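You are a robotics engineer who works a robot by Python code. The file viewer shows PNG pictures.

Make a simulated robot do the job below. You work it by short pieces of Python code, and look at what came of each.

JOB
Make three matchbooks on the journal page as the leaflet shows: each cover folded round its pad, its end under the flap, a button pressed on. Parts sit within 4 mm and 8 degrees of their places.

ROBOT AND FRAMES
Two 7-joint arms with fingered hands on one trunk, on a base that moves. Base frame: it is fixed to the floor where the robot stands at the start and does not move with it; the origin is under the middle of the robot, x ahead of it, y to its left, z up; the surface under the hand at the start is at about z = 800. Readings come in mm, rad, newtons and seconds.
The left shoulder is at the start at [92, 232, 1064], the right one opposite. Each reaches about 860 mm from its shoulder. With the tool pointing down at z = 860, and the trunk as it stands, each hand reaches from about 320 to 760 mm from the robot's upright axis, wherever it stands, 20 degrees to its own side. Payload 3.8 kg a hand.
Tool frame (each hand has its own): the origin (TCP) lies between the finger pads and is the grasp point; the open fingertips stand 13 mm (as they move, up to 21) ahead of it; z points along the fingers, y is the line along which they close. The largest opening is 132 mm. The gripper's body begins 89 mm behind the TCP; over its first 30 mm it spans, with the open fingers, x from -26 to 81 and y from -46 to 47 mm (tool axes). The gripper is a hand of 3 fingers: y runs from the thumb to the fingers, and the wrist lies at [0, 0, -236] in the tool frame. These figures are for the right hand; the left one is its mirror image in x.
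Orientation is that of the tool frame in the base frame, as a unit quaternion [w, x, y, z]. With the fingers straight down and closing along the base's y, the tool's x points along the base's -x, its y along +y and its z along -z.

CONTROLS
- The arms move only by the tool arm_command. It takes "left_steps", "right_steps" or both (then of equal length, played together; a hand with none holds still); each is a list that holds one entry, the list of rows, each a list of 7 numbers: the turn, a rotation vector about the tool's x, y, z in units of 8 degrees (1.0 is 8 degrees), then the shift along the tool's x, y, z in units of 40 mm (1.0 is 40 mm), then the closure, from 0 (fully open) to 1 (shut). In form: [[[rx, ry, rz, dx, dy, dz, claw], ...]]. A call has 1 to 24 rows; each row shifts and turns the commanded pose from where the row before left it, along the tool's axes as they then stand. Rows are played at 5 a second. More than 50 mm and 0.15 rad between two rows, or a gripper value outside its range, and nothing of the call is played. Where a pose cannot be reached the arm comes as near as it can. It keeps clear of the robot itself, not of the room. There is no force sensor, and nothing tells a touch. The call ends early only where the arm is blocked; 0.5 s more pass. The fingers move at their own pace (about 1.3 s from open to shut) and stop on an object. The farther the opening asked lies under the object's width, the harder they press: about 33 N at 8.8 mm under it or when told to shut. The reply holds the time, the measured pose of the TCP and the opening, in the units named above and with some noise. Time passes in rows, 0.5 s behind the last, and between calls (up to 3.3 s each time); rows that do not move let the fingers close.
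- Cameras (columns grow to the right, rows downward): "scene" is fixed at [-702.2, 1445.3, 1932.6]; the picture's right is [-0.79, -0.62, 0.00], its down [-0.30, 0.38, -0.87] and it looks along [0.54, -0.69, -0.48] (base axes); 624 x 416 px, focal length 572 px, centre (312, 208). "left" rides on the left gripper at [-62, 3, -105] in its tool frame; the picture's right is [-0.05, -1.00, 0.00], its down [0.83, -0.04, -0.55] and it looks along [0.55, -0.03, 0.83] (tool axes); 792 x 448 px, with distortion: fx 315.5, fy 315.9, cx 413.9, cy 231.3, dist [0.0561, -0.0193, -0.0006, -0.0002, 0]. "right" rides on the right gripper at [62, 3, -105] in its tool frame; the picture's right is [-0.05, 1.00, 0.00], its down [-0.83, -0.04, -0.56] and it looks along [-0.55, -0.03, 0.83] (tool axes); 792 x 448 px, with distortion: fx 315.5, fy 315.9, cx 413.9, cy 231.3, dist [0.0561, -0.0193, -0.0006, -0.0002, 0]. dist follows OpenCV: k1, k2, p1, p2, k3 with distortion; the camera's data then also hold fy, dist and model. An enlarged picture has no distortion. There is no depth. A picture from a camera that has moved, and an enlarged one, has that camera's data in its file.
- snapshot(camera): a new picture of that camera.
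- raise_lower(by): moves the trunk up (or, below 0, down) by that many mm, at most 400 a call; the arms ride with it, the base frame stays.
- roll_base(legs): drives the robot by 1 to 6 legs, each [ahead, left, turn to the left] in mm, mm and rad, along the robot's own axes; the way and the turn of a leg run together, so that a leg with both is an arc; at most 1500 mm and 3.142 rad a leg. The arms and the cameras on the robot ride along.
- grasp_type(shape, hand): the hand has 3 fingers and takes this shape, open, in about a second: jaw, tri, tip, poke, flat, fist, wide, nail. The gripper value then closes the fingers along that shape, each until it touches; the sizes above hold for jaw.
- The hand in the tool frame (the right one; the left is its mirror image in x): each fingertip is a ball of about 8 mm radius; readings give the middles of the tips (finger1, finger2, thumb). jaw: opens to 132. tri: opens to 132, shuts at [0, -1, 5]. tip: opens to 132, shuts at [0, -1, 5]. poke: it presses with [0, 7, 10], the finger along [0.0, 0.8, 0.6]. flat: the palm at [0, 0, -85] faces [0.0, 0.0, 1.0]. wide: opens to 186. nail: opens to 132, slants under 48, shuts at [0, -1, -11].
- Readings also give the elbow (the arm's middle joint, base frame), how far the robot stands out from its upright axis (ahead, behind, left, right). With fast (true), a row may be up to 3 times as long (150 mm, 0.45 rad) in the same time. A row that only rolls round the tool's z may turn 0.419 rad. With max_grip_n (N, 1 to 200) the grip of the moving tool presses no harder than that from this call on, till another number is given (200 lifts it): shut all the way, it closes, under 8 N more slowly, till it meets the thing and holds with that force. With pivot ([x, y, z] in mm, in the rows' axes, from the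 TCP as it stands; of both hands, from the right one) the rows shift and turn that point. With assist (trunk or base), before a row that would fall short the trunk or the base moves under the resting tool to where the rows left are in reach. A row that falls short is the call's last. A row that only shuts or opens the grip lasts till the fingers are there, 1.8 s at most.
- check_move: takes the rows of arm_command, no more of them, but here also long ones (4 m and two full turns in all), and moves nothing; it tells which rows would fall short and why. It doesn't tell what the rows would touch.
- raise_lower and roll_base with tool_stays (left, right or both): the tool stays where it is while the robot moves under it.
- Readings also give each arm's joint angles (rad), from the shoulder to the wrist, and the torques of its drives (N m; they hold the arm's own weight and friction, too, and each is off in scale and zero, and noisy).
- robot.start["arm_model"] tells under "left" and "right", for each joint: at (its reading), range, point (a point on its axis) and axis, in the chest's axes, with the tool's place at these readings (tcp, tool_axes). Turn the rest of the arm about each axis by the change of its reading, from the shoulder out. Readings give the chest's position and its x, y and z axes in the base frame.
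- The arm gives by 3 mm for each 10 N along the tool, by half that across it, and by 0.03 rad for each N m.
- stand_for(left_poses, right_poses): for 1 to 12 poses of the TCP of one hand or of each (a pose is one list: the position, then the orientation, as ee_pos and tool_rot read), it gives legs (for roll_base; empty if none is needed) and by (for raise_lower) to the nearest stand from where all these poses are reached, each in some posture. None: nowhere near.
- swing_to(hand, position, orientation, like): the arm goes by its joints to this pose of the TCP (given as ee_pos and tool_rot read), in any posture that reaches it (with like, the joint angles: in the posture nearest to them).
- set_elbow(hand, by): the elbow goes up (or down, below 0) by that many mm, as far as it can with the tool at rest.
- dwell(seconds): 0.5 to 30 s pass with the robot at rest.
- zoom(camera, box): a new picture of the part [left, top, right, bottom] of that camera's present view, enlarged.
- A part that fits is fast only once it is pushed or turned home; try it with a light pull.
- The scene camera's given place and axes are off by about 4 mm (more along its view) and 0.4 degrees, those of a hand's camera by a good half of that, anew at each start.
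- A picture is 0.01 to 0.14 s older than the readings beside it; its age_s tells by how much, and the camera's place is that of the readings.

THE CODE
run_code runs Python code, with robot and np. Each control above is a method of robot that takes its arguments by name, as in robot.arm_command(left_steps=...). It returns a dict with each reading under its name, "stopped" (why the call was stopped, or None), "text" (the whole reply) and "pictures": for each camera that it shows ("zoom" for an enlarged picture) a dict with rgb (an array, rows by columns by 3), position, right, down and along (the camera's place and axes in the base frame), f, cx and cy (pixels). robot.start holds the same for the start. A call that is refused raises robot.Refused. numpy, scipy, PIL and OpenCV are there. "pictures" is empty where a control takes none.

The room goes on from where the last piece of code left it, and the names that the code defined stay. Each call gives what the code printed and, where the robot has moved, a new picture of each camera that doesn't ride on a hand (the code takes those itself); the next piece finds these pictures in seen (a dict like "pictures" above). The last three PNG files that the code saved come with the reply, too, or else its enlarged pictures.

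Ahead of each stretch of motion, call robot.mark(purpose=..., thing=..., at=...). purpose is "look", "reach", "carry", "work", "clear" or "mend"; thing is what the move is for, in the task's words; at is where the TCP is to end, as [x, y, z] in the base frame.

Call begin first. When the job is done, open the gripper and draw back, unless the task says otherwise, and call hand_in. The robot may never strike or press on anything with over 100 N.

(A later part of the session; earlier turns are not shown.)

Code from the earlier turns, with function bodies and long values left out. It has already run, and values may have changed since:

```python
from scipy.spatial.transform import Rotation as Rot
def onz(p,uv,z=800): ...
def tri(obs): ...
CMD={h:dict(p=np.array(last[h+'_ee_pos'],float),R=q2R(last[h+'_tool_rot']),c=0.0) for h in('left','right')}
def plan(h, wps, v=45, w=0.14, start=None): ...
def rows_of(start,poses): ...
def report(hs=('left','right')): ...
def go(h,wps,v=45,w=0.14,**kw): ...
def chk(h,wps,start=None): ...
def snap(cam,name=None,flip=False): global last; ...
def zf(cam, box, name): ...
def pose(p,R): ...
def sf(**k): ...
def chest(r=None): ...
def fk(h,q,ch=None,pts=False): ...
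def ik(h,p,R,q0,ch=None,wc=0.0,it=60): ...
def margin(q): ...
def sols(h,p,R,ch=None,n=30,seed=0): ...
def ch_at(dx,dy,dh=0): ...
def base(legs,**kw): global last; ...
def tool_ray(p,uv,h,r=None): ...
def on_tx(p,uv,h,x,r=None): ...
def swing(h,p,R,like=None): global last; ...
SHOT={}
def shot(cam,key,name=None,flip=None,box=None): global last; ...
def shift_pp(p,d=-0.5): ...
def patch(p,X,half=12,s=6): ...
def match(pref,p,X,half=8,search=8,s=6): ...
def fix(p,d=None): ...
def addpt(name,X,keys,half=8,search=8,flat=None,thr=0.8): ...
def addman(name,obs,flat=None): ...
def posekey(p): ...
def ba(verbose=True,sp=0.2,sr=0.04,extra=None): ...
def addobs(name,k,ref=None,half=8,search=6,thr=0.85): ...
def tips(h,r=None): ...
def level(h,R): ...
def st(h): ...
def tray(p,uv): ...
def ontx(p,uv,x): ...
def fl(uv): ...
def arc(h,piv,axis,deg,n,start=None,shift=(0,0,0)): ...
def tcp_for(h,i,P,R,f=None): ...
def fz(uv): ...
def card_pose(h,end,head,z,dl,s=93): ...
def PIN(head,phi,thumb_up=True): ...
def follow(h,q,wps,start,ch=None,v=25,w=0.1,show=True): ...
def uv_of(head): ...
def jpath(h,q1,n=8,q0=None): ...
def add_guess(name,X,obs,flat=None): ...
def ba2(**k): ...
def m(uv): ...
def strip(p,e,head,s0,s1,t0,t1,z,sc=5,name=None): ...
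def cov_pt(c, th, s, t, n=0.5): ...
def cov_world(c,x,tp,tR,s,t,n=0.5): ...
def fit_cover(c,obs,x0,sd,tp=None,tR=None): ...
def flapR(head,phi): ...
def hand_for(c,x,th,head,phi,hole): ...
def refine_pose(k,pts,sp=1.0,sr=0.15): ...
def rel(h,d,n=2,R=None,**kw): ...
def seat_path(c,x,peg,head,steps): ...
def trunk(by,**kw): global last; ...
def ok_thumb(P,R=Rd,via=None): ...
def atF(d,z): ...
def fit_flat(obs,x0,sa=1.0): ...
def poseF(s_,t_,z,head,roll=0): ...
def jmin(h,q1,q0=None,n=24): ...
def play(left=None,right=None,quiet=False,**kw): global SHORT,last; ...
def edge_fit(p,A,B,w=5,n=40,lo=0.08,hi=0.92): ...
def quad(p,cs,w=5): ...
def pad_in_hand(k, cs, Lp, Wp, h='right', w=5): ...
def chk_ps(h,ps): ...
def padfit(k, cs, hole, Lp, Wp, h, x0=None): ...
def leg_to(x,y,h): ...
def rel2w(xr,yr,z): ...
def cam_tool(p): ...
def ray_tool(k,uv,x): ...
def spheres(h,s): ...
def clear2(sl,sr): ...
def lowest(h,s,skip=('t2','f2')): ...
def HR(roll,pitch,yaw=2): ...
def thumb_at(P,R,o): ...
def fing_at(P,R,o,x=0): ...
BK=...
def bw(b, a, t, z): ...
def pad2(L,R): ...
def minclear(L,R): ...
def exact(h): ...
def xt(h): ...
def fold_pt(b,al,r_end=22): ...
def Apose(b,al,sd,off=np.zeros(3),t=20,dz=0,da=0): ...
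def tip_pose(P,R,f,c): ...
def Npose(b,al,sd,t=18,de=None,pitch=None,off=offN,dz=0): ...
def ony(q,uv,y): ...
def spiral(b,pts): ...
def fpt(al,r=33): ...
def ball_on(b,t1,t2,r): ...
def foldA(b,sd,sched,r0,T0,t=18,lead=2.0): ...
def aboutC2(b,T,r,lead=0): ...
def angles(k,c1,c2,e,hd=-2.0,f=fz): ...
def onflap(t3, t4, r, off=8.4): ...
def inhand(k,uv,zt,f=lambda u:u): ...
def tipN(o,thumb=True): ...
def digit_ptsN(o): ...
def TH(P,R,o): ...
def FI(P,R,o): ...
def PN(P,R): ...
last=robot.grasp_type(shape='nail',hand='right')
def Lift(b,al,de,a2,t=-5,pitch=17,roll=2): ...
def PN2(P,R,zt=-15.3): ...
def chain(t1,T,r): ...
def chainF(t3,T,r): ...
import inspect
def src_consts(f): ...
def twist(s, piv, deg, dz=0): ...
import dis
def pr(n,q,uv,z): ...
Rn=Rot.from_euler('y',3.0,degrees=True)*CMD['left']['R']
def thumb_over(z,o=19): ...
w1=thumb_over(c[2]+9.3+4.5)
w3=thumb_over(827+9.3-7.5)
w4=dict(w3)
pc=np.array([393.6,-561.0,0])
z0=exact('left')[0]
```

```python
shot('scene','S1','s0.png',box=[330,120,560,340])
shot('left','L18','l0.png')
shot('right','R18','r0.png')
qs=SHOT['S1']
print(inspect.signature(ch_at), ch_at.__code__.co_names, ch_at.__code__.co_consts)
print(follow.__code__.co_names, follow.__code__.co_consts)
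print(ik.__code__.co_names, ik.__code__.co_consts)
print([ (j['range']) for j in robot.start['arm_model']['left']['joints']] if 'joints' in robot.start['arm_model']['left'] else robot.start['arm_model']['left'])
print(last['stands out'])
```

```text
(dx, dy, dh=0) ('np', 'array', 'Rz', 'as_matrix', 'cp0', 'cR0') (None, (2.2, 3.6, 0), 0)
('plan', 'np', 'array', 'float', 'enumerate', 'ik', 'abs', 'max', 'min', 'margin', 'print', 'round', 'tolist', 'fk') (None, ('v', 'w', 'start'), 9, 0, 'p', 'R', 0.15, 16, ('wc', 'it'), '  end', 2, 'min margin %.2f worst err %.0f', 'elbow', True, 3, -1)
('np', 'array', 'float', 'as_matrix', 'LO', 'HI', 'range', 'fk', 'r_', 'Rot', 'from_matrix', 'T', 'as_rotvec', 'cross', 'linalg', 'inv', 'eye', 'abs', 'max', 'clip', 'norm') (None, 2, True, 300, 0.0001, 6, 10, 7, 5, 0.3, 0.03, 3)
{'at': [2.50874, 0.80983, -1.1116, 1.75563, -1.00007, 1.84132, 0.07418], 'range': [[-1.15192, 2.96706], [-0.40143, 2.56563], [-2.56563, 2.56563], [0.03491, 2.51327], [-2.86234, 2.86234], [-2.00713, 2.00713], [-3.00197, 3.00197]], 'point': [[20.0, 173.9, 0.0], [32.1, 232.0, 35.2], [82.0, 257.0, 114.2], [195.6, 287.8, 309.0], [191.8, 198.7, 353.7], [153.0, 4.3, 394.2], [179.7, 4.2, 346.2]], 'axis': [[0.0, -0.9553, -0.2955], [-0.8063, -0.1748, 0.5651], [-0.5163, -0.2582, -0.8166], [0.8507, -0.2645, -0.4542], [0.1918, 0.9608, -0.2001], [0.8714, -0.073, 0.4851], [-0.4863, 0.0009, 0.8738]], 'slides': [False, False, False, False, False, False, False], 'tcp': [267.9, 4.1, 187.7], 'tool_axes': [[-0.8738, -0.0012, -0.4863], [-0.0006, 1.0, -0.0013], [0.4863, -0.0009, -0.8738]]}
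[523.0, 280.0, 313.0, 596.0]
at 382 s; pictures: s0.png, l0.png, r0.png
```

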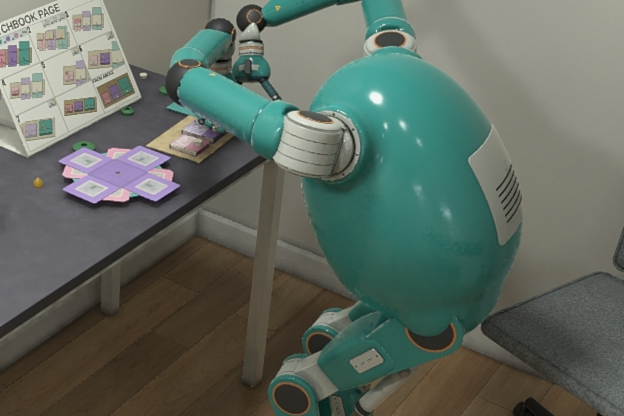

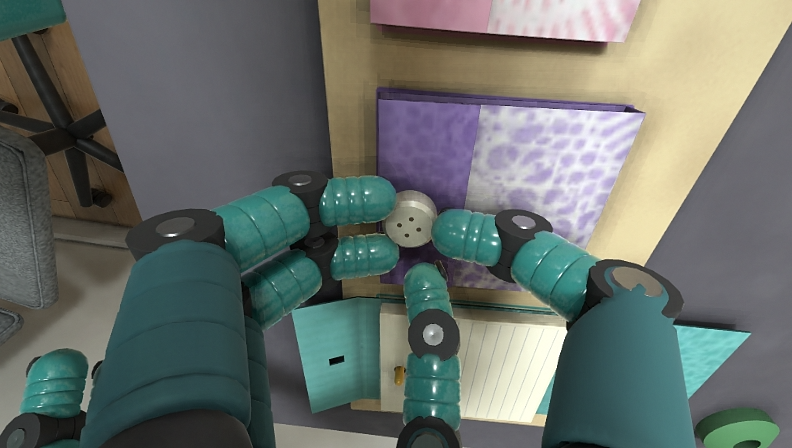

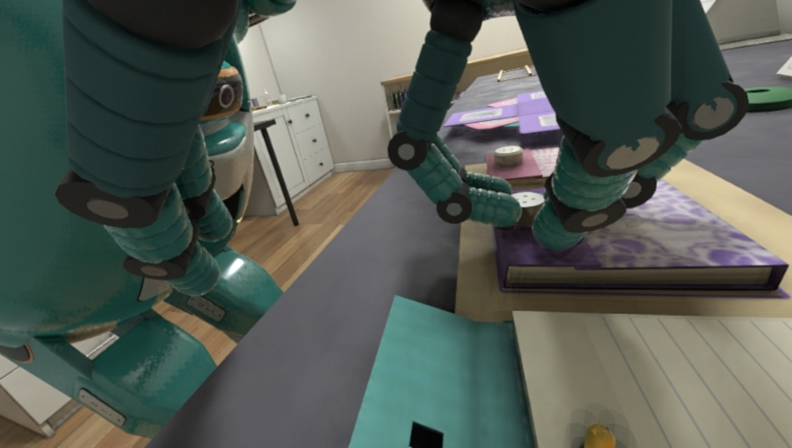

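```python
qs=fix(SHOT['S1'])
for n,uv,z in [('wall/floor corner',(197,236),0),('wall floor',(330,290),0),('wall floor2',(470,347),0),('wall floor3',(550,385),0),('table leg foot',(253,385),0),('chair wheel',(530,412),20),('chair seat corner',(482,328),480),('far button',(143.5,75),808),('foot R',(318,345),60)]:
    print(n,onz(qs,uv,z).round(0))
ql=fix(SHOT['L18']); qr=fix(SHOT['R18'])
print('teal peg top',tri([(ql,(399,380)),(qr,fl((598,430)))]))
print('pad near left',tri([(ql,(380,305)),(qr,fl((513,311)))]))
print('flap tip left',tri([(ql,(292,309)),(qr,fl((395,296)))]))
for n,uv,z in [('pad far left',(566,325),815),('pad near right',(379,410),815),('pad far right',(537,424),815),('far edge left',(751,333),807.2),('flap tip right',(313,413),821),('page near right',(352,409),806.7),('table edge',(200,420),801.6),('table edge',(640,440),801.6)]:
    print(n,onz(ql,uv,z).round(1))
print('pad left edge (right cam)',onz(qr,fl((513,311)),815).round(1),onz(qr,fl((790,316)),815).round(1))
```

```text
wall/floor corner [  836. -1293.     0.]
wall floor [  341. -1277.     0.]
wall floor2 [ -104. -1261.     0.]
wall floor3 [ -337. -1229.     0.]
table leg foot [ 307. -725.    0.]
chair wheel [ -332. -1056.    20.]
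chair seat corner [-250. -674.  480.]
far button [ 721. -746.  808.]
foot R [ 217. -923.   60.]
teal peg top (array([ 398.41, -666.17,  821.36]), [np.float64(0.7705142760733973), np.float64(0.7705142760734094)])
pad near left (array([ 384.37, -620.54,  810.67]), [np.float64(0.21826937666808552), np.float64(0.21826937666822685)])
flap tip left (array([ 341.63, -623.3 ,  817.05]), [np.float64(0.35064022759769886), np.float64(0.3506402275976444)])
pad far left [ 476.5 -614.4  815. ]
pad near right [ 389.3 -712.3  815. ]
pad far right [ 491.5 -706.9  815. ]
far edge left [ 570.5 -612.4  807.2]
flap tip right [ 348.3 -711.9  821. ]
page near right [ 369.9 -731.   806.7]
table edge [ 250.3 -778.3  801.6]
table edge [ 579.5 -736.5  801.6]
pad left edge (right cam) [ 384.  -625.3  815. ] [ 453.4 -620.5  815. ]
at 382 s; pictures: none, as the robot has not moved
```

```python
print(ch_at(-71.4,-423.1,4.93), last['chest position'], last['chest axes'])
BK['teal']['peg']=np.array([398.6,-666.0]); BK['teal']['hd']=3.2
T='teal'; ht=3.2
print(BK[T])
qL=np.array(last['left_joint angles']); qR=np.array(last['right_joint angles'])
r=ik('left',CMD['left']['p'],CMD['left']['R'],qL); print(r)
def keyposes(mirror):
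    m=-1 if mirror else 1
    A=[TH(bw(T,176,-5*m,811.4),HR(2*m,17,ht),44),PN(bw(T,97,-5*m,829),HR(6*m,0,ht)),PN2(bw(T,70,-5*m,875),HR(6*m,-10,ht)),TH(bw(T,40,-28*m,820),HR(24*m,16,ht+18*m),124),TH(bw(T,93,-12*m,816.5),HR(18*m,10,ht+15*m),126),TH(bw(T,7.5,-26*m,824.5),HR(32*m,10,ht+17*m),124)]
    B=[TH(bw(T,24,28*m,816.5),HR(-25*m,4,ht),130),FI(bw(T,-66,14*m,812.5),HR(-3*m,-22,ht),42),FI(bw(T,6,25*m,826),HR(-1*m,-14,ht),40)]
    return A,B
btn=[dict(p=np.array([720,-744,830.]),R=HR(0,0,y)) for y in [-20]]+[dict(p=np.array([720,-744,799.]),R=HR(0,0,-20)),dict(p=np.array([398,-666,816.]),R=HR(0,0,3))]
for bs in [(50,-500,10),(50,-520,0),(55,-540,-5),(50,-560,5)]:
    ch=ch_at(*bs); print('BASE',bs)
    for mirror in [0,1]:
        A,B=keyposes(mirror)
        hA,hB=('left','right') if mirror else ('right','left')
        for h,ps,nm in [(hA,A,'A'),(hB,B,'B')]:
            q=(qL if h=='left' else qR).copy(); out=[]
            for s in ps:
                r=ik(h,s['p'],s['R'],q,ch=ch,wc=0.15); q=r[0]
                out.append('%.0f/%.2f'%(r[1],margin(h,q)) if True else '')
            print('  mirror',mirror,nm,h,out)
    for h in ['right','left']:
        q=(qL if h=='left' else qR).copy(); out=[]
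        for s in btn:
            r=ik(h,s['p'],s['R'],q,ch=ch,wc=0.15); q=r[0]; out.append('%.0f/%.2f/el%.2f'%(r[1],margin(h,q),q[3]))
        print('  button',h,out)
```

```text
(array([ -24.72, -419.68, 1049.6 ]), array([[ 0.87, -0.09,  0.48],
       [ 0.08,  1.  ,  0.04],
       [-0.49,  0.  ,  0.87]])) [-24.1, -418.7, 1050.7] [[0.8712, 0.0766, -0.4849], [-0.0876, 0.9962, 0.0], [0.483, 0.0425, 0.8746]]
{'peg': array([ 398.6, -666. ]), 'hd': 3.2, 's1': 142.5, 's2': 153.5, 'L': 229, 'W': 93.5}
(array([ 2.14,  0.16, -1.33,  1.14, -1.5 ,  1.57,  1.4 ]), np.float64(0.002540450433514411), np.float64(1.5733049477473745e-06))
BASE (50, -500, 10)
Traceback (most recent call last):
  File "code280", line 23, in <module>
    out.append('%.0f/%.2f'%(r[1],margin(h,q)) if True else '')
                                 ~~~~~~^^^^^
TypeError: margin() takes 1 positional argument but 2 were given
at 382 s; pictures: none, as the robot has not moved
```

```python
for bs in [(50,-500,10),(50,-520,0),(55,-540,-5),(50,-560,5)]:
    ch=ch_at(*bs); print('BASE',bs)
    for mirror in [0,1]:
        A,B=keyposes(mirror)
        hA,hB=('left','right') if mirror else ('right','left')
        for h,ps,nm in [(hA,A,'A'),(hB,B,'B')]:
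            q=(qL if h=='left' else qR).copy(); out=[]
            for s in ps:
                r=ik(h,s['p'],s['R'],q,ch=ch,wc=0.15); q=r[0]
                out.append('%.0f/%.2f'%(r[1],np.min(margin(q))))
            print('  mirror',mirror,nm,h,out)
    for h in ['right','left']:
        q=(qL if h=='left' else qR).copy(); out=[]
        for s in btn:
            r=ik(h,s['p'],s['R'],q,ch=ch,wc=0.15); q=r[0]; out.append('%.0f/%.2f/el%.2f'%(r[1],np.min(margin(q)),q[3]))
        print('  button',h,out)
```

```text
BASE (50, -500, 10)
  mirror 0 A right ['0/0.56', '0/0.24', '6/0.03', '0/0.16', '0/0.20', '0/0.04']
  mirror 0 B left ['0/0.50', '0/0.42', '0/0.53']
  mirror 1 A left ['16/0.03', '127/0.03', '146/0.03', '179/0.03', '94/0.03', '146/0.03']
  mirror 1 B right ['84/0.03', '321/0.03', '75/0.03']
  button right ['0/0.60/el1.25', '0/0.64/el1.25', '47/0.03/el2.48']
  button left ['170/0.03/el0.06', '172/0.03/el0.06', '292/0.03/el0.06']
BASE (50, -520, 0)
  mirror 0 A right ['0/0.55', '0/0.41', '0/0.17', '0/0.28', '0/0.34', '0/0.13']
  mirror 0 B left ['0/0.30', '0/0.51', '0/0.61']
  mirror 1 A left ['0/0.44', '0/0.71', '0/0.65', '0/0.58', '0/0.73', '0/0.34']
  mirror 1 B right ['40/0.03', '164/0.03', '18/0.03']
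  button right ['0/0.57/el0.97', '0/0.61/el0.96', '0/0.07/el2.44']
  button left ['115/0.03/el0.06', '117/0.03/el0.06', '181/0.03/el0.06']
BASE (55, -540, -5)
  mirror 0 A right ['0/0.54', '0/0.49', '0/0.25', '0/0.34', '0/0.41', '0/0.17']
  mirror 0 B left ['0/0.16', '0/0.37', '0/0.51']
  mirror 1 A left ['0/0.50', '0/0.72', '0/0.63', '0/0.43', '0/0.57', '0/0.20']
  mirror 1 B right ['20/0.03', '117/0.03', '0/0.06']
  button right ['0/0.56/el0.80', '0/0.59/el0.80', '0/0.16/el2.35']
  button left ['78/0.03/el0.06', '79/0.03/el0.06', '162/0.03/el0.06']
BASE (50, -560, 5)
  mirror 0 A right ['0/0.58', '0/0.36', '0/0.13', '0/0.20', '0/0.27', '0/0.04']
  mirror 0 B left ['0/0.26', '0/0.42', '0/0.60']
  mirror 1 A left ['0/0.44', '0/0.72', '0/0.65', '0/0.57', '0/0.71', '0/0.32']
  mirror 1 B right ['79/0.03', '154/0.03', '30/0.03']
  button right ['0/0.59/el1.11', '0/0.62/el1.11', '0/0.05/el2.46']
  button left ['112/0.03/el0.06', '114/0.03/el0.06', '193/0.03/el0.06']
at 382 s; pictures: none, as the robot has not moved
```

```python
def evalbase(bs,mirror):
    ch=ch_at(*bs); A,B=keyposes(mirror); res={}
    press=[dict(p=np.array([398,-666,816.]),R=HR(0,0,3)),dict(p=np.array([379,-666,815.]),R=HR(0,3,3))]
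    far=[dict(p=np.array([720,-744,799.]),R=HR(0,0,-20)),dict(p=np.array([720,-744,850.]),R=HR(0,0,-20))]
    if mirror: sets={'left':A,'right':B+press+far}
    else: sets={'right':A+press+far,'left':B+[TH(bw(T,7.5,26,824.5),HR(-32,10,ht-17),124)]}
    for h,ps in sets.items():
        q=(qL if h=='left' else qR).copy(); m=[]
        for s in ps:
            r=ik(h,s['p'],s['R'],q,ch=ch,wc=0.15,it=40); q=r[0]
            m.append(np.min(margin(q)) if r[1]<1 else -r[1]/100)
        res[h]=np.round(m,2)
    return res
for mirror in [0,1]:
    out=[]
    for x in [-20,0,20,40]:
        for y in [-480,-520,-560,-600]:
            for hh in [-15,-8,0]:
                r=evalbase((x,y,hh),mirror); out.append((min(r['left'].min(),r['right'].min()),(x,y,hh),r))
    out.sort(key=lambda t:-t[0])
    print('mirror',mirror)
    for o in out[:7]: print(o[0],o[1],o[2]['left'].tolist(),o[2]['right'].tolist())
```

```text
mirror 0
0.21 (20, -560, 0) [0.27, 0.41, 0.6, 0.34] [0.53, 0.56, 0.32, 0.39, 0.47, 0.21, 0.23, 0.21, 0.53, 0.46]
0.21 (40, -520, -8) [0.21, 0.42, 0.56, 0.24] [0.51, 0.59, 0.34, 0.45, 0.52, 0.28, 0.24, 0.21, 0.3, 0.29]
0.18 (20, -600, 0) [0.18, 0.27, 0.48, 0.26] [0.54, 0.62, 0.37, 0.4, 0.5, 0.21, 0.3, 0.28, 0.5, 0.45]
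0.18 (40, -480, -8) [0.33, 0.49, 0.59, 0.34] [0.5, 0.57, 0.32, 0.47, 0.52, 0.31, 0.2, 0.18, 0.31, 0.29]
0.15 (20, -520, 0) [0.38, 0.52, 0.61, 0.43] [0.52, 0.53, 0.28, 0.4, 0.46, 0.23, 0.18, 0.15, 0.53, 0.46]
0.14 (40, -560, 0) [0.22, 0.37, 0.55, 0.27] [0.56, 0.48, 0.25, 0.31, 0.39, 0.14, 0.16, 0.14, 0.56, 0.49]
0.12 (20, -480, 0) [0.5, 0.54, 0.61, 0.53] [0.51, 0.51, 0.26, 0.42, 0.47, 0.28, 0.14, 0.12, 0.52, 0.45]
mirror 1
-0.28 (20, -600, -8) [0.45, 0.69, 0.5, 0.37, 0.49, 0.14] [0.17, -0.14, 0.31, 0.43, 0.41, -0.28, -0.27]
-0.32 (-20, -600, 0) [0.35, 0.67, 0.68, 0.65, 0.74, 0.4] [0.18, -0.16, 0.31, 0.43, 0.41, -0.32, -0.32]
-0.34 (40, -560, -15) [0.5, 0.61, 0.44, 0.26, 0.39, 0.04] [0.19, -0.28, 0.3, 0.41, 0.38, -0.34, -0.33]
-0.35 (40, -600, -8) [0.48, 0.63, 0.44, 0.3, 0.43, 0.07] [0.1, -0.35, 0.24, 0.36, 0.34, -0.06, -0.09]
-0.37 (0, -600, 0) [0.38, 0.68, 0.67, 0.58, 0.72, 0.33] [0.11, -0.37, 0.25, 0.36, 0.34, -0.12, -0.12]
-0.39 (40, -600, -15) [0.5, 0.51, 0.33, 0.19, 0.31, -0.27] [0.21, 0.03, 0.36, 0.48, 0.46, -0.39, -0.38]
-0.41 (0, -520, -8) [0.39, 0.68, 0.66, 0.6, 0.76, 0.36] [0.23, -0.41, 0.28, 0.38, 0.36, -0.4, -0.39]
at 382 s; pictures: none, as the robot has not moved
```

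```python
def rebase(s,frm,to):
    # pose s given for a robot standing at frm -> same relative pose for robot standing at to (x,y,deg)
    Rr=Rot.from_euler('z',to[2]-frm[2],degrees=True)
    d=dict(s); d['p']=np.r_[to[0],to[1],0]+Rr.apply(s['p']-np.r_[frm[0],frm[1],0]); d['R']=Rr*s['R']; return d
now=(-71.4,-423.1,np.degrees(0.086))
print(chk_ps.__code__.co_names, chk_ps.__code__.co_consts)
cand=(15,-550,0)
A,B=keyposes(0)
Bx=[dict(p=CMD['left']['p']+[0,30,60],R=CMD['left']['R'],c=0.5)]+[rebase(s,cand,now) for s in B+[TH(bw(T,-30,26,836),HR(-32,10,ht-17),70),TH(bw(T,7.5,26,824.5),HR(-32,10,ht-17),70)]]
for s in Bx: print(s['p'].round(0))
for i in range(1,len(Bx)):
    print(i,chk_ps('left',[Bx[0],Bx[i]]))
```

```text
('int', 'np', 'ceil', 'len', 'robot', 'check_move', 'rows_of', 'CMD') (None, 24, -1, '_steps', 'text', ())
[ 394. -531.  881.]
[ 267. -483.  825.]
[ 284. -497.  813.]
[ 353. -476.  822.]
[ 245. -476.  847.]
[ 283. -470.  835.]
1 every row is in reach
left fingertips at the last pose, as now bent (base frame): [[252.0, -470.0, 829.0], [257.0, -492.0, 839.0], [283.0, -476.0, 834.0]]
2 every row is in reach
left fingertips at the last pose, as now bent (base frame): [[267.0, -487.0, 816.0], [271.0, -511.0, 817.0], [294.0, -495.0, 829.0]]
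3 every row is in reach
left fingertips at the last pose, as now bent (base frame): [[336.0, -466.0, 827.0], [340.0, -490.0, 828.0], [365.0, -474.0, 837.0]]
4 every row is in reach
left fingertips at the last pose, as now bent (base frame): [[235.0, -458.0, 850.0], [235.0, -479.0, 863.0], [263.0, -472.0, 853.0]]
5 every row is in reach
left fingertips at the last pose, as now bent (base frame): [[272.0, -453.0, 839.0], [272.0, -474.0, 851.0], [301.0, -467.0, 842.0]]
at 382 s; pictures: scene
```

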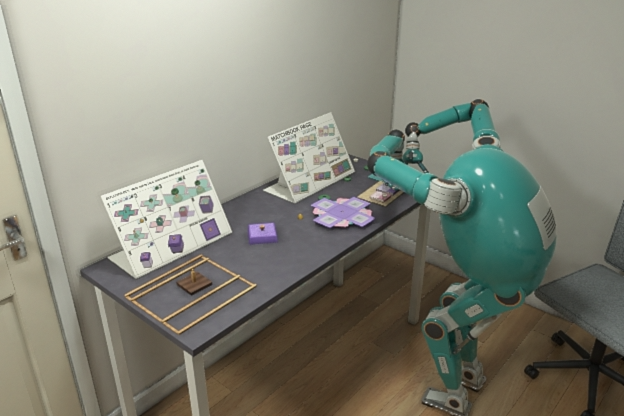

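```python
for cand in [(15,-550,0)]:
    A,B=keyposes(0)
    ps=A+[dict(p=np.array([720,-744,799.]),R=HR(0,0,-15),c=0.8),dict(p=np.array([720,-744,850.]),R=HR(0,0,-15),c=0.8),dict(p=np.array([398,-666,816.]),R=HR(0,0,3),c=0.9),dict(p=np.array([379,-666,812.]),R=HR(0,3,3),c=0.9)]
    Ax=[dict(p=CMD['right']['p']+[0,-60,60],R=CMD['right']['R'],c=0.5)]+[rebase(s,cand,now) for s in ps]
    for i in range(1,len(Ax)):
        print(i,Ax[i]['p'].round(0),chk_ps('right',[Ax[0],Ax[i]])[:330].split('right fingertips')[0])
```

```text
1 [ 462. -490.  810.] right hand would fall short: row 2 (row 2: the arm would meet the other arm; short by 111.0 mm and 0.244 rad; the last pose is in reach with the trunk moved by -50.0 mm; with assist the robot looks for a place from which the rows are in reach)

2 [ 417. -496.  818.] right hand would fall short: row 2 (row 2: the arm would meet the other arm; short by 107.0 mm and 0.262 rad; the last pose is in reach with the trunk moved by -150.0 mm; with assist the robot looks for a place from which the rows are in reach)

3 [ 393. -499.  860.] right hand would fall short: row 2 (row 2: the arm would meet the other arm; short by 89.0 mm and 0.297 rad; the last pose is in reach with the trunk moved by -150.0 mm; with assist the robot looks for a place from which the rows are in reach)

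4 [ 305. -559.  843.] right hand would fall short: row 2 (row 2: the arm would meet the other arm; short by 23.0 mm and 0.035 rad; the last pose is in reach with the trunk moved by -150.0 mm; with assist the robot looks for a place from which the rows are in reach)

5 [ 350. -533.  833.] right hand would fall short: row 2 (row 2: the arm would meet the other arm; short by 53.0 mm and 0.087 rad; the last pose is in reach with the trunk moved by -250.0 mm; with assist the robot looks for a place from which the rows are in reach)

6 [ 270. -562.  840.] every row is in reach

7 [ 648. -556.  799.] every row is in reach

8 [ 648. -556.  850.] every row is in reach

9 [ 320. -506.  816.] right hand would fall short: row 2 (row 2: the arm would meet the other arm; short by 80.0 mm and 0.262 rad; the last pose is in reach with the trunk moved by -50.0 mm; with assist the robot looks for a place from which the rows are in reach)

10 [ 301. -507.  812.] right hand would fall short: row 2 (row 2: the arm would meet the other arm; short by 77.0 mm and 0.227 rad; another posture of the arm reaches the last pose; with assist the robot looks for a place from which the rows are in reach)
at 382 s; pictures: scene
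```

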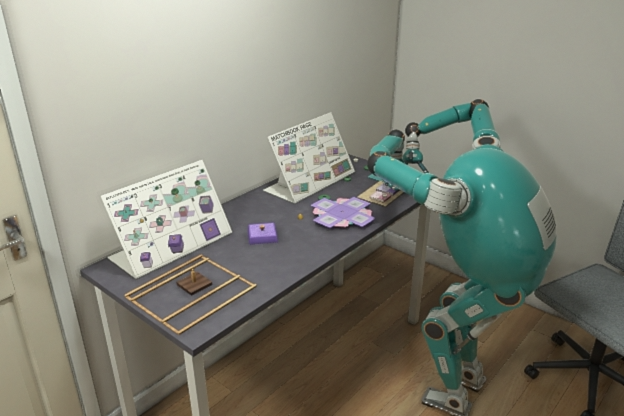

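```python
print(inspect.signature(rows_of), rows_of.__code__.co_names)
def chk2(L,R_):
    n=max(len(L),len(R_)); L=L+[L[-1]]*(n-len(L)); R_=R_+[R_[-1]]*(n-len(R_))
    out=[]
    def rows(h,ps):
        cur=CMD[h]; rr=[]
        for s in ps:
            rv=(cur['R'].inv()*s['R']).as_rotvec(); d=cur['R'].inv().apply(s['p']-cur['p'])
            rr.append([float(v) for v in np.r_[np.degrees(rv)/8,d/40,np.clip(s['c'],0,1)]]); cur=s
        return rr
    t=robot.check_move(left_steps=[rows('left',L)],right_steps=[rows('right',R_)])['text']
    return ' | '.join(l[:260] for l in t.split('\n') if 'fingertips' not in l and l.strip())
cand=(15,-550,0)
L0=dict(p=CMD['left']['p']+[0,60,60],R=CMD['left']['R'],c=0.5); R0=dict(p=CMD['right']['p']+[0,-20,50],R=CMD['right']['R'],c=0.5)
A,B=keyposes(0)
LH=TH(bw(T,7.5,27,824.5),HR(-32,10,ht-17),70)
pairs=[(B[0],A[0]),(B[0],A[1]),(B[0],A[2]),(B[1],A[3]),(B[2],A[3]),(B[2],A[4]),(LH,A[4]),(LH,A[5]),(LH,dict(p=np.array([398,-666,816.]),R=HR(0,0,3),c=0.9)),(LH,dict(p=np.array([379,-666,812.]),R=HR(0,3,3),c=0.86))]
for i,(l,r) in enumerate(pairs):
    l2=rebase(l,cand,now); r2=rebase(r,cand,now)
    print(i,clear2(l,r),chk2([L0,l2,l2],[R0,R0,r2]))
```

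```text
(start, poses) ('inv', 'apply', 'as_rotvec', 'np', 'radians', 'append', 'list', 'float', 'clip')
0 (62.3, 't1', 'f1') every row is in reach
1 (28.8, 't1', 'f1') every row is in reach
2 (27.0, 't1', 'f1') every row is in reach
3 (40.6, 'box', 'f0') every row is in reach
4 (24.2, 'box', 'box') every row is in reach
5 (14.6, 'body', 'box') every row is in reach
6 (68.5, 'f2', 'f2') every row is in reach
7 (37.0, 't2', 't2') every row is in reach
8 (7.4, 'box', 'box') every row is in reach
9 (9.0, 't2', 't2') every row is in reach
at 382 s; pictures: scene
```

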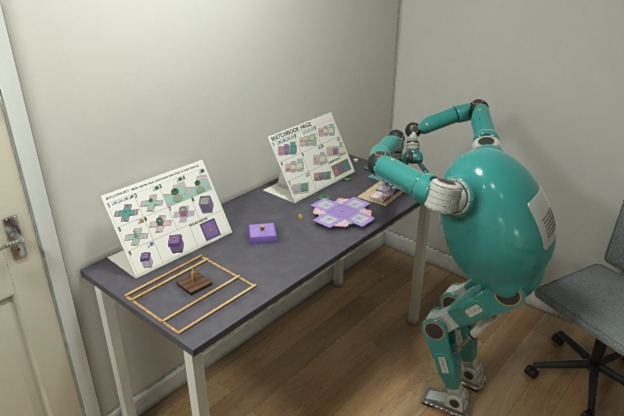

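```python
b='teal'; hd=3.2
Lh=TH(bw(T,24,28,845),HR(-25,4,ht),130)
Rh_=TH(bw(T,186,-5,845),HR(2,17,ht),44)
lw=[dict(p=CMD['left']['p'],R=CMD['left']['R'],c=1-26/132,n=1),dict(p=CMD['left']['p']+[0,0,18],R=CMD['left']['R'],c=1-34/132,n=2),dict(p=np.array([388,-560,866.]),R=HR(-8,3,3),c=1-70/132,n=3),dict(p=np.array([370,-590,872.]),R=HR(-20,4,3),c=1-115/132,n=3),dict(Lh,n=3)]
rw=[dict(CMD['right'],n=1),dict(p=CMD['right']['p']+[0,-6,20],R=CMD['right']['R'],c=CMD['right']['c'],n=2),dict(p=np.array([420,-680,875.]),R=HR(20,12,13),c=1-90/132,n=4),dict(p=Rh_['p']+[0,0,8],R=Rh_['R'],c=Rh_['c'],n=4),dict(Rh_,n=1)]
Lp=plan('left',lw); Rp_=plan('right',rw)
print(len(Lp),len(Rp_),minclear(Lp,Rp_))
print([round(lowest('left',s,skip=())[0]) for s in Lp]); print([round(lowest('right',s,skip=())[0]) for s in Rp_])
print(chk2(Lp,Rp_))
```

```text
12 12 (14.3, 'box', 'body')
[823, 832, 841, 850, 848, 852, 853, 854, 856, 849, 843, 837]
[816, 826, 836, 840, 844, 848, 852, 846, 840, 842, 845, 837]
every row is in reach
at 382 s; pictures: scene
```

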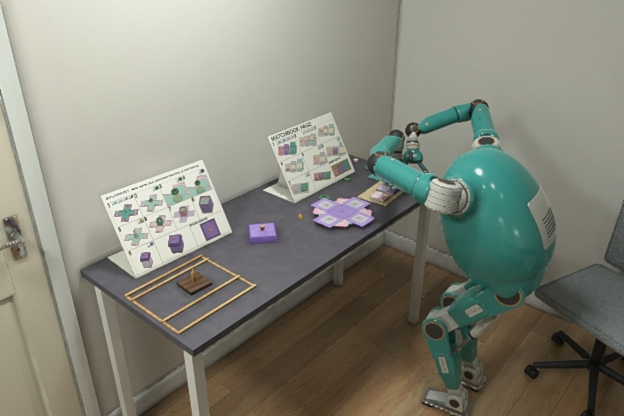

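```python
robot.mark(purpose='clear',thing='purple matchbook',at=[float(x) for x in Lh['p']])
play(left=Lp[:3],right=Rp_[:3],max_grip_n=200,quiet=True) if False else None
play(left=Lp,right=Rp_,max_grip_n=200)
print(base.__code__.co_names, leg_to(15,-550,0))
shot('left','T0l','l0.png'); shot('right','T0r','r0.png')
```

```text
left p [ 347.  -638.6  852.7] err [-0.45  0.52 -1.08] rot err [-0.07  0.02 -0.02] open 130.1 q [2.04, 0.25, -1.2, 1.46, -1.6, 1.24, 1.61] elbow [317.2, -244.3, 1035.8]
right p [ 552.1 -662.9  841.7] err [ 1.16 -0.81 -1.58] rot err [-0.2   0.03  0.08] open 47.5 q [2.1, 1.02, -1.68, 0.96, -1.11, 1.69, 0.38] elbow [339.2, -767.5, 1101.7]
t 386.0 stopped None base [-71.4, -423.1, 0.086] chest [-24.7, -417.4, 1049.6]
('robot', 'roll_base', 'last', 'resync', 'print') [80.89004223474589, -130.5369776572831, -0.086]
at 386 s; pictures: scene, l0.png, r0.png
```

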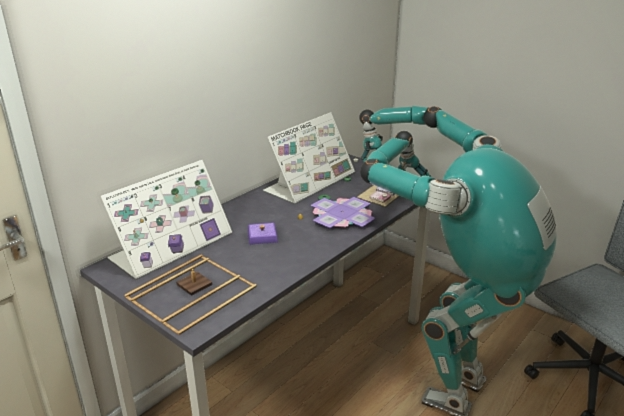

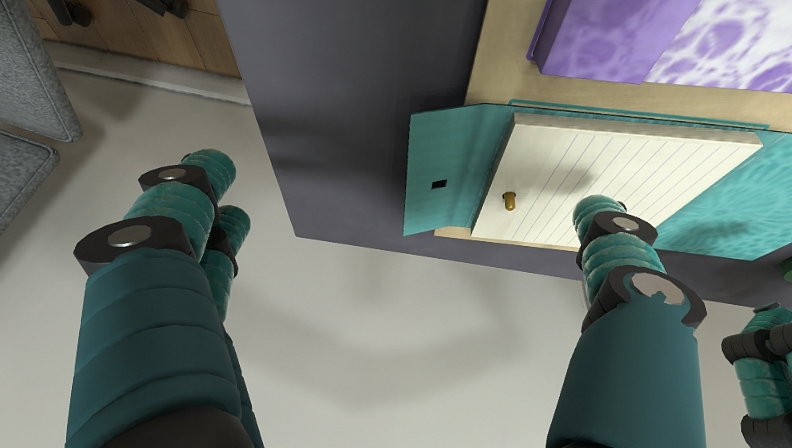

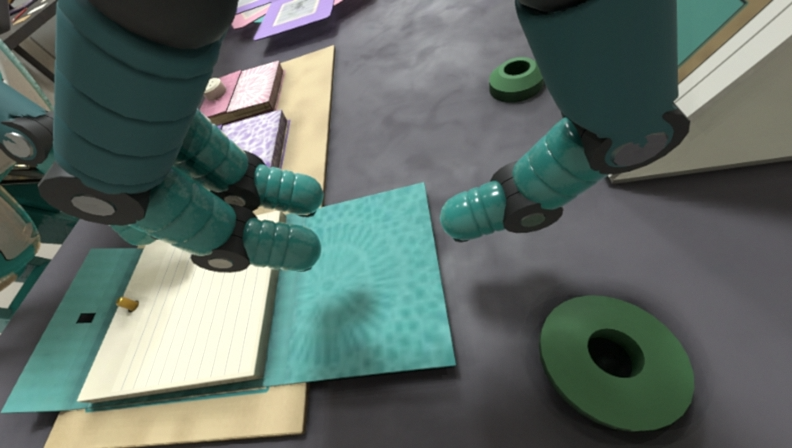

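```python
robot.mark(purpose='reach',thing='teal cover',at=[float(x) for x in Rh_['p']])
cl,cr=CMD['left']['c'],CMD['right']['c']
base([leg_to(15,-550,0)],tool_stays='both')
print(last['text'][:300])
for h in ['left','right']:
    st(h); print(last[h+'_joint angles'], last[h+'_elbow'], CMD[h]['c'])
shot('left','T1l','l0.png'); shot('right','T1r','r0.png')
```

```text
base [13.9, -550.4, 0.005] None chest [61.2, -547.4, 1049.5] out [663.0, 280.0, 366.0, 405.0]
time: 389.8
left_ee_pos: [346.8, -636.1, 852.5]
left_tool_rot: [0.173, 0.713, -0.666, 0.135]
left_opening: 131.2
left_shape: nail
left_fingertips: [[-11.6, 73.2, 5.2], [12.2, 73.0, 5.0], [-0.1, -73.8, 4.2]]
left_joint angles: [1.911, 0.712, -1.176, 2.206, -1.681, 1.241, 1.983]
left_joint torques: [1
cmd [ 346.8 -636.1  852.5] err [0. 0. 0.] tq [11.82, 3.05, 4.95, -0.27, -0.17, -0.48, -0.03] tips [[-11.6, 73.2, 5.2], [12.2, 73.0, 5.0], [-0.1, -73.8, 4.2]] tipz [847.79 858.02 843.73] open 131.2
[1.911, 0.712, -1.176, 2.206, -1.681, 1.241, 1.983] [423.7, -245.3, 1037.6] 0.015151515151515138
cmd [ 551.4 -660.7  843.8] err [0. 0. 0.] tq [23.11, 3.04, 6.76, -1.66, 0.16, 0.15, 0.02] tips [[12.4, 29.3, -10.8], [-11.7, 30.0, -11.0], [0.3, -30.9, -12.4]] tipz [862.27 863.38 846.68] open 42.0
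[2.182, 0.873, -1.646, 1.337, -1.063, 1.555, 0.822] [413.8, -876.1, 1118.3] 0.6666666666666667
at 390 s; pictures: scene, l0.png, r0.png
```

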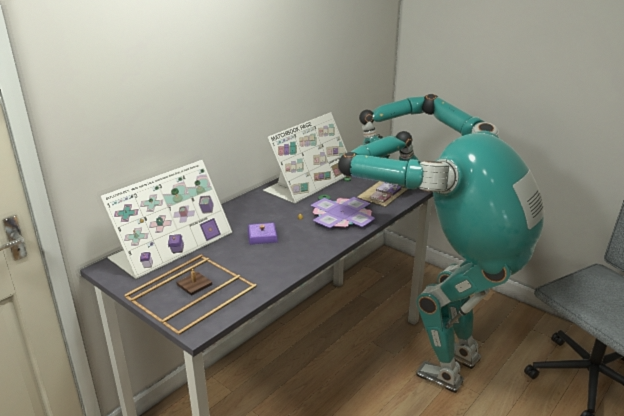

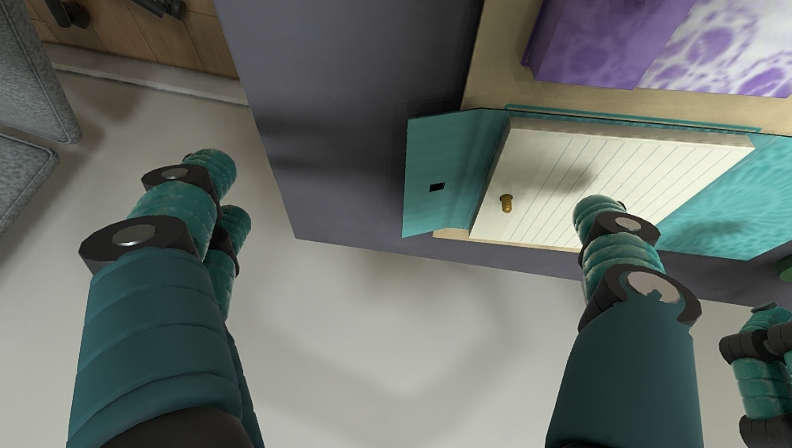

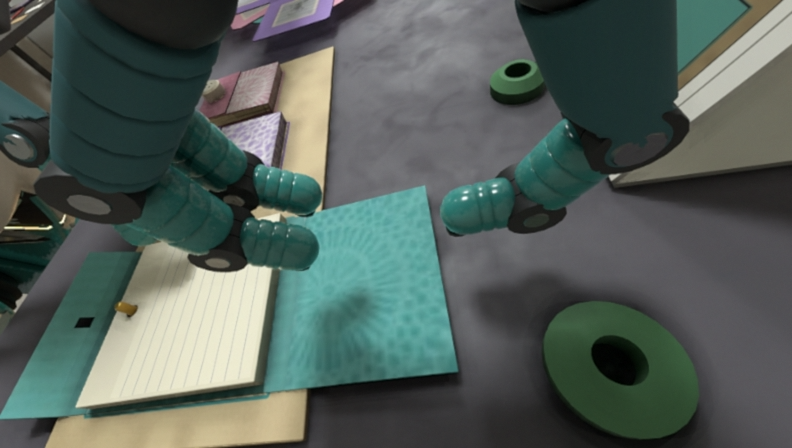

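```python
print(last['time'], last['robot x, y, heading'])
ql=fix(SHOT['T1l']); qr=fix(SHOT['T1r'])
for n,ul,ur in [('peg top',(507,210),(118,307)),('pad near right top',(469,238),(78,405)),('flap tip right',(402,238),(0,417)),('flap tip left',(408,119),(93,252)),('slot',(436,187),(84,322.5)),('page near right',(433,236),(46,447))]:
    print(n,tri([(ql,ul),(qr,fl(ur))]))
for n,uv,z in [('far left',(426,186),807.2),('far right',(458,372),807.2),('pad far right top',(255,383),815),('pad near right top',(78,405),815),('page far right',(304,441),806.7),('page far left',(333,47),806.7),('ring',(620,360),812),('outline near right',(88,416),806.8),('outline far right',(266,398),806.8),('peg top',(118,307),823.5)]:
    print(n,onz(qr,fl(uv),z).round(1))
for n,uv,z in [('pad near left top',(510,128),815),('pad far left top',(755,149),815),('outline near left',(506,105),806.8),('outline far left',(761,130),806.8),('peg top',(507,210),823.5)]:
    print(n,onz(ql,uv,z).round(1))
shot('right','T1rz','r0.png',box=[792-480,448-447,792-0,448-176])
shot('left','T1lz','l0.png',box=[390,70,790,296])
```

```text
389.8 [13.9, -550.4, 0.005]
peg top (array([ 398.44, -667.52,  822.12]), [np.float64(1.6495149751047729), np.float64(1.6495149751048053)])
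pad near right top (array([ 390.29, -712.35,  814.34]), [np.float64(0.6553229481412665), np.float64(0.6553229481411915)])
flap tip right (array([ 346.02, -716.6 ,  818.35]), [np.float64(0.571362886489008), np.float64(0.5713628864890827)])
flap tip left (array([ 341.32, -621.99,  816.29]), [np.float64(0.8169275753809497), np.float64(0.8169275753809632)])
slot (array([ 360.31, -669.15,  811.16]), [np.float64(1.2181824314306444), np.float64(1.2181824314306469)])
page near right (array([ 368.47, -729.01,  805.9 ]), [np.float64(0.12222850301106304), np.float64(0.12222850301120282)])
far left [ 567.6 -613.6  807.2]
far right [ 571.1 -707.8  807.2]
pad far right top [ 486.6 -708.7  815. ]
pad near right top [ 390.3 -712.7  815. ]
page far right [ 508.3 -728.7  806.7]
page far left [ 495.2 -422.8  806.7]
ring [ 623.8 -706.8  812. ]
outline near right [ 388.5 -716.8  806.8]
outline far right [ 487.7 -713.5  806.8]
peg top [ 398.3 -668.8  823.5]
pad near left top [ 383.9 -619.6  815. ]
pad far left top [ 480.9 -614.4  815. ]
outline near left [ 381.1 -615.3  806.8]
outline far left [ 484.1 -611.4  806.8]
peg top [ 398.1 -663.5  823.5]
at 390 s; pictures: r0.png, l0.png
```

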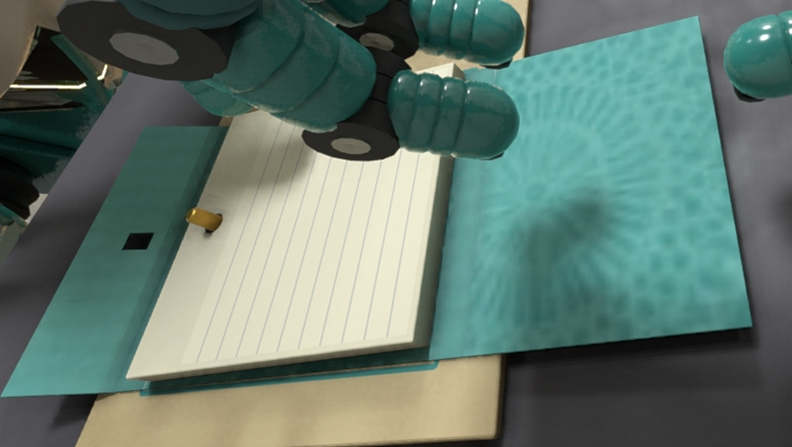

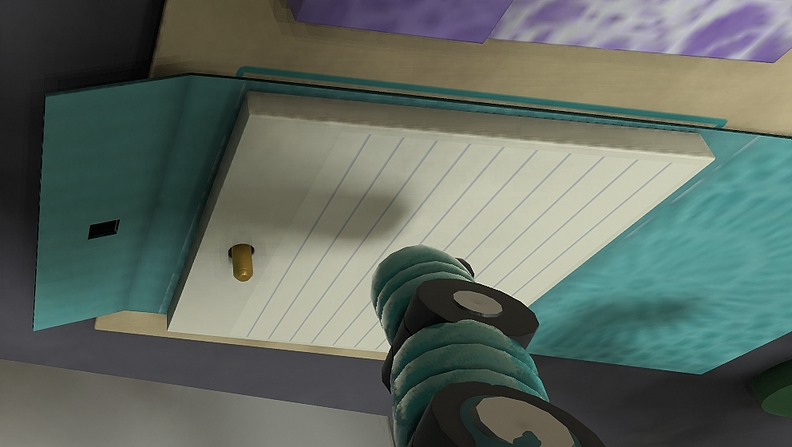

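```python
BK[T]['peg']=np.array([398.3,-667.2]); BK[T]['hd']=2.2; ht=hd=2.2
def at_(P,bk=T):
    u,v=uv_of(BK[bk]['hd']); d=np.array(P[:2])-BK[bk]['peg']; return np.round([d@np.array(u)[:2],d@np.array(v)[:2]],1)
ql=fix(SHOT['T1lz']); qr=fix(SHOT['T1rz'])
for n,uv,z in [('crease line',(757,138),807.4),('crease line b',(690,180),807.4),('pad far left bottom',(699,134),807.6),('pad far left top',(715,158),814.5),('pad near left bottom',(248,93),807.6),('peg hole',(241,251),814.5),('flap crease outer',(188,74),807.4),('flap crease inner',(240,80),807.4),('far right',(703,373),807.2)]:
    print('L',n,at_(onz(ql,uv,z)))
for n,uv,z in [('far left',(698,15),807.2),('far right',(751,327),807.2),('pad far right bottom',(428,347),807.6),('pad far right top',(413,345),814.5),('peg hole',(213,222),814.5),('pad near right top',(127,378),814.5)]:
    print('R',n,at_(onz(qr,fz(uv),z)))
dis.dis(Lift)
```

```text
L crease line [96.3 50.3]
L crease line b [94.  37.3]
L pad far left bottom [84.1 49.9]
L pad far left top [84.5 49.8]
L pad near left bottom [-12.   47.6]
L peg hole [0.2 2.7]
L flap crease outer [-25.6  50.4]
L flap crease inner [-14.6  50.4]
L far right [175.3 -44.7]
R far left [170.7  48.1]
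R far right [170.8 -47.2]
R pad far right bottom [ 85.6 -44.6]
R pad far right top [ 85.8 -45. ]
R peg hole [-2.1 -0.2]
R pad near right top [-11.1 -45.9]
  2           RESUME                   0

  3           LOAD_GLOBAL              0 (BK)
              LOAD_FAST                0 (b)
              BINARY_SUBSCR
              STORE_FAST_LOAD_FAST   119 (B, B)
              LOAD_CONST               1 ('L')
              BINARY_SUBSCR
              LOAD_FAST                7 (B)
              LOAD_CONST               2 ('s2')
              BINARY_SUBSCR
              BINARY_OP               10 (-)
              STORE_FAST               8 (Lf)
              LOAD_GLOBAL              2 (np)
              LOAD_ATTR                5 (radians + NULL|self)
              LOAD_FAST                1 (al)
              CALL                     1
              STORE_FAST               9 (a)

  4           LOAD_GLOBAL              2 (np)
              LOAD_ATTR                7 (array + NULL|self)
              LOAD_FAST                3 (a2)
              LOAD_CONST               3 (807.2)
              BUILD_LIST               2
              CALL                     1
              LOAD_FAST_LOAD_FAST    130 (Lf, de)
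              BINARY_OP               10 (-)
              LOAD_GLOBAL              2 (np)
              LOAD_ATTR                7 (array + NULL|self)
              LOAD_GLOBAL              2 (np)
              LOAD_ATTR                9 (cos + NULL|self)
              LOAD_FAST                9 (a)
              CALL                     1
              LOAD_GLOBAL              2 (np)
              LOAD_ATTR               11 (sin + NULL|self)
              LOAD_FAST                9 (a)
              CALL                     1
              BUILD_LIST               2
              CALL                     1
              BINARY_OP                5 (*)
              BINARY_OP                0 (+)
              LOAD_CONST               4 (6.3)
              LOAD_CONST               5 (4.2)
              BUILD_LIST               2
              BINARY_OP                0 (+)
              STORE_FAST              10 (P)

  5           LOAD_GLOBAL             13 (TH + NULL)
              LOAD_GLOBAL             15 (bw + NULL)
              LOAD_FAST_LOAD_FAST     10 (b, P)
              LOAD_CONST               6 (0)
              BINARY_SUBSCR
              LOAD_FAST_LOAD_FAST     74 (t, P)
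              LOAD_CONST               7 (1)
              BINARY_SUBSCR
              CALL                     4
              LOAD_GLOBAL             17 (HR + NULL)
              LOAD_FAST_LOAD_FAST    101 (roll, pitch)
              LOAD_FAST                7 (B)
              LOAD_CONST               8 ('hd')
              BINARY_SUBSCR
              CALL                     3
              LOAD_CONST               9 (44)
              CALL                     3
              RETURN_VALUE
at 390 s; pictures: none, as the robot has not moved
```

```python
BK[T]['s2']=154.3; a2=96.3
Lhold=TH(bw(T,24,28,817),HR(-25,4,ht),130)
Lp=plan('left',[dict(TH(bw(T,24,28,826),HR(-25,4,ht),130),n=2),dict(Lhold,n=3)])
Rp_=plan('right',[dict(TH(bw(T,184,-5,822),HR(2,17,ht),44),n=2),dict(TH(bw(T,181,-5,812),HR(2,17,ht),44),n=3)])
print(minclear(Lp,Rp_))
robot.mark(purpose='reach',thing='teal cover: long end',at=[float(x) for x in Rp_[-1]['p']])
play(left=Lp,right=Rp_,quiet=True)
st('left'); st('right'); print(xt('left')[2],xt('right')[2],at_(xt('right')[2]))
shot('right','T2r','r0.png'); shot('left','T2l','l0.png')
```

```text
(67.0, 't1', 'f1')
cmd [ 347.63 -639.43  825.78] err [-0.23 -2.87  3.32] tq [9.12, 3.3, 1.89, -0.98, 0.02, 0.5, 0.35] tips [[-11.6, 73.2, 5.2], [12.2, 73.0, 5.0], [-0.4, -75.5, 3.9]] tipz [822.51 832.87 822.24] open 130.2
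cmd [ 545.69 -666.14  810.28] err [ 0.51  0.04 -1.18] tq [22.58, 3.68, 6.87, -1.25, 0.16, 0.09, 0.09] tips [[12.4, 29.3, -10.8], [-11.7, 30.0, -11.0], [0.3, -30.9, -12.4]] tipz [827.58 828.87 811.83] open 42.0
[ 422.5  -636.25  822.01] [ 577.14 -666.78  812.97] [178.7  -6.4]
at 391 s; pictures: scene, r0.png, l0.png
```

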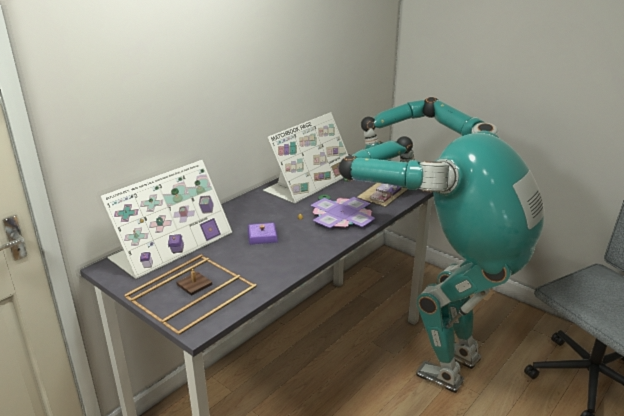

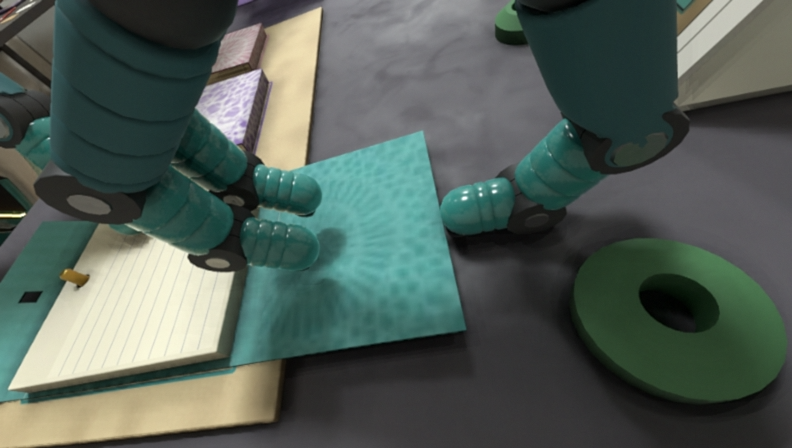

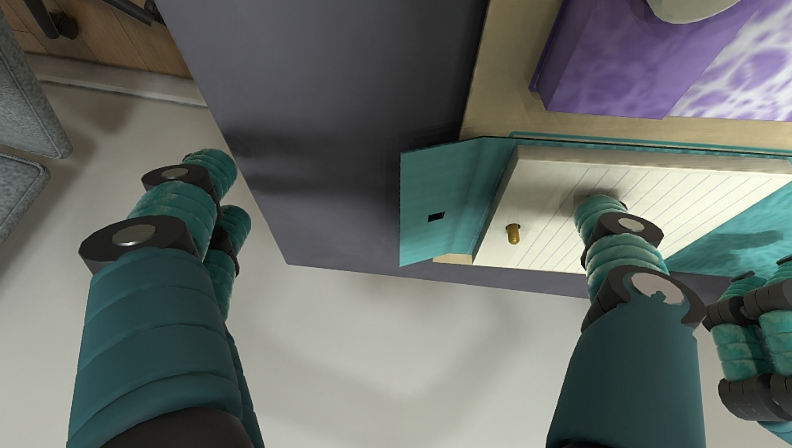

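```python
shot('right','T2rz','r0.png',box=[792-560,448-290,792-380,448-150])
qr=fix(SHOT['T2r'])
for n,uv in [('far left',(422,131)),('far right',(466,330))]: print(n,at_(onz(qr,fl(uv),807.2)))
print(exact('right')[0]-CMD['right']['p'])
```

```text
far left [169.8  48.5]
far right [170.5 -46.6]
[-1.74 -1.17 -0.03]
at 391 s; pictures: r0.png
```

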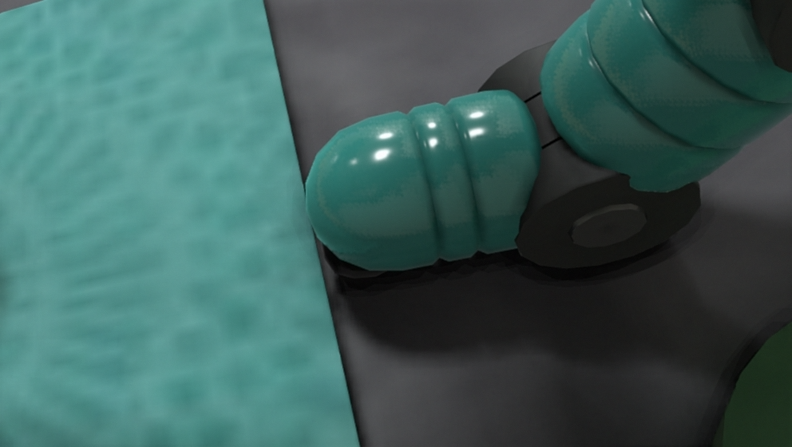

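```python
a2=97.5
def Lf_(al,de,pitch=17):
    s=Lift(T,al,de,a2,pitch=pitch); s['p']=s['p']+[0,0,-1.0]; return s
w=[dict(Lf_(0,-2),n=1),dict(Lf_(0,2.3),n=2),dict(Lf_(3,2.5),n=1),dict(Lf_(7,3.0),n=1),dict(Lf_(12,3.8),n=1),dict(Lf_(18,4.6),n=1),dict(Lf_(24,5.4,16),n=1)]
robot.mark(purpose='work',thing='teal cover: fold the long end up',at=[float(x) for x in Lf_(72,9,12)['p']])
go('right',w,quiet=True)
st('left'); st('right'); print(at_(xt('right')[2]),xt('right')[2][2])
shot('right','T3r','r0.png'); shot('left','T3l','l0.png')
```

```text
cmd [ 347.63 -639.43  825.78] err [ 0.27 -2.77  3.22] tq [8.62, 3.35, 1.95, -1.04, 0.15, 0.43, 0.36] tips [[-11.6, 73.2, 5.2], [12.2, 73.0, 5.0], [0.5, -74.3, 4.3]] tipz [822.37 832.73 822.26] open 129.8
cmd [ 531.85 -666.67  836.28] err [ 3.15 -0.23  2.52] tq [18.33, 1.46, 5.61, 0.42, 1.68, 1.35, -0.04] tips [[12.4, 29.3, -10.8], [-11.7, 30.0, -11.0], [0.1, -32.4, -12.7]] tipz [856.4  857.71 842.57] open 43.4
[170.   -6.4] 840.7570375823317
at 394 s; pictures: scene, r0.png, l0.png
```

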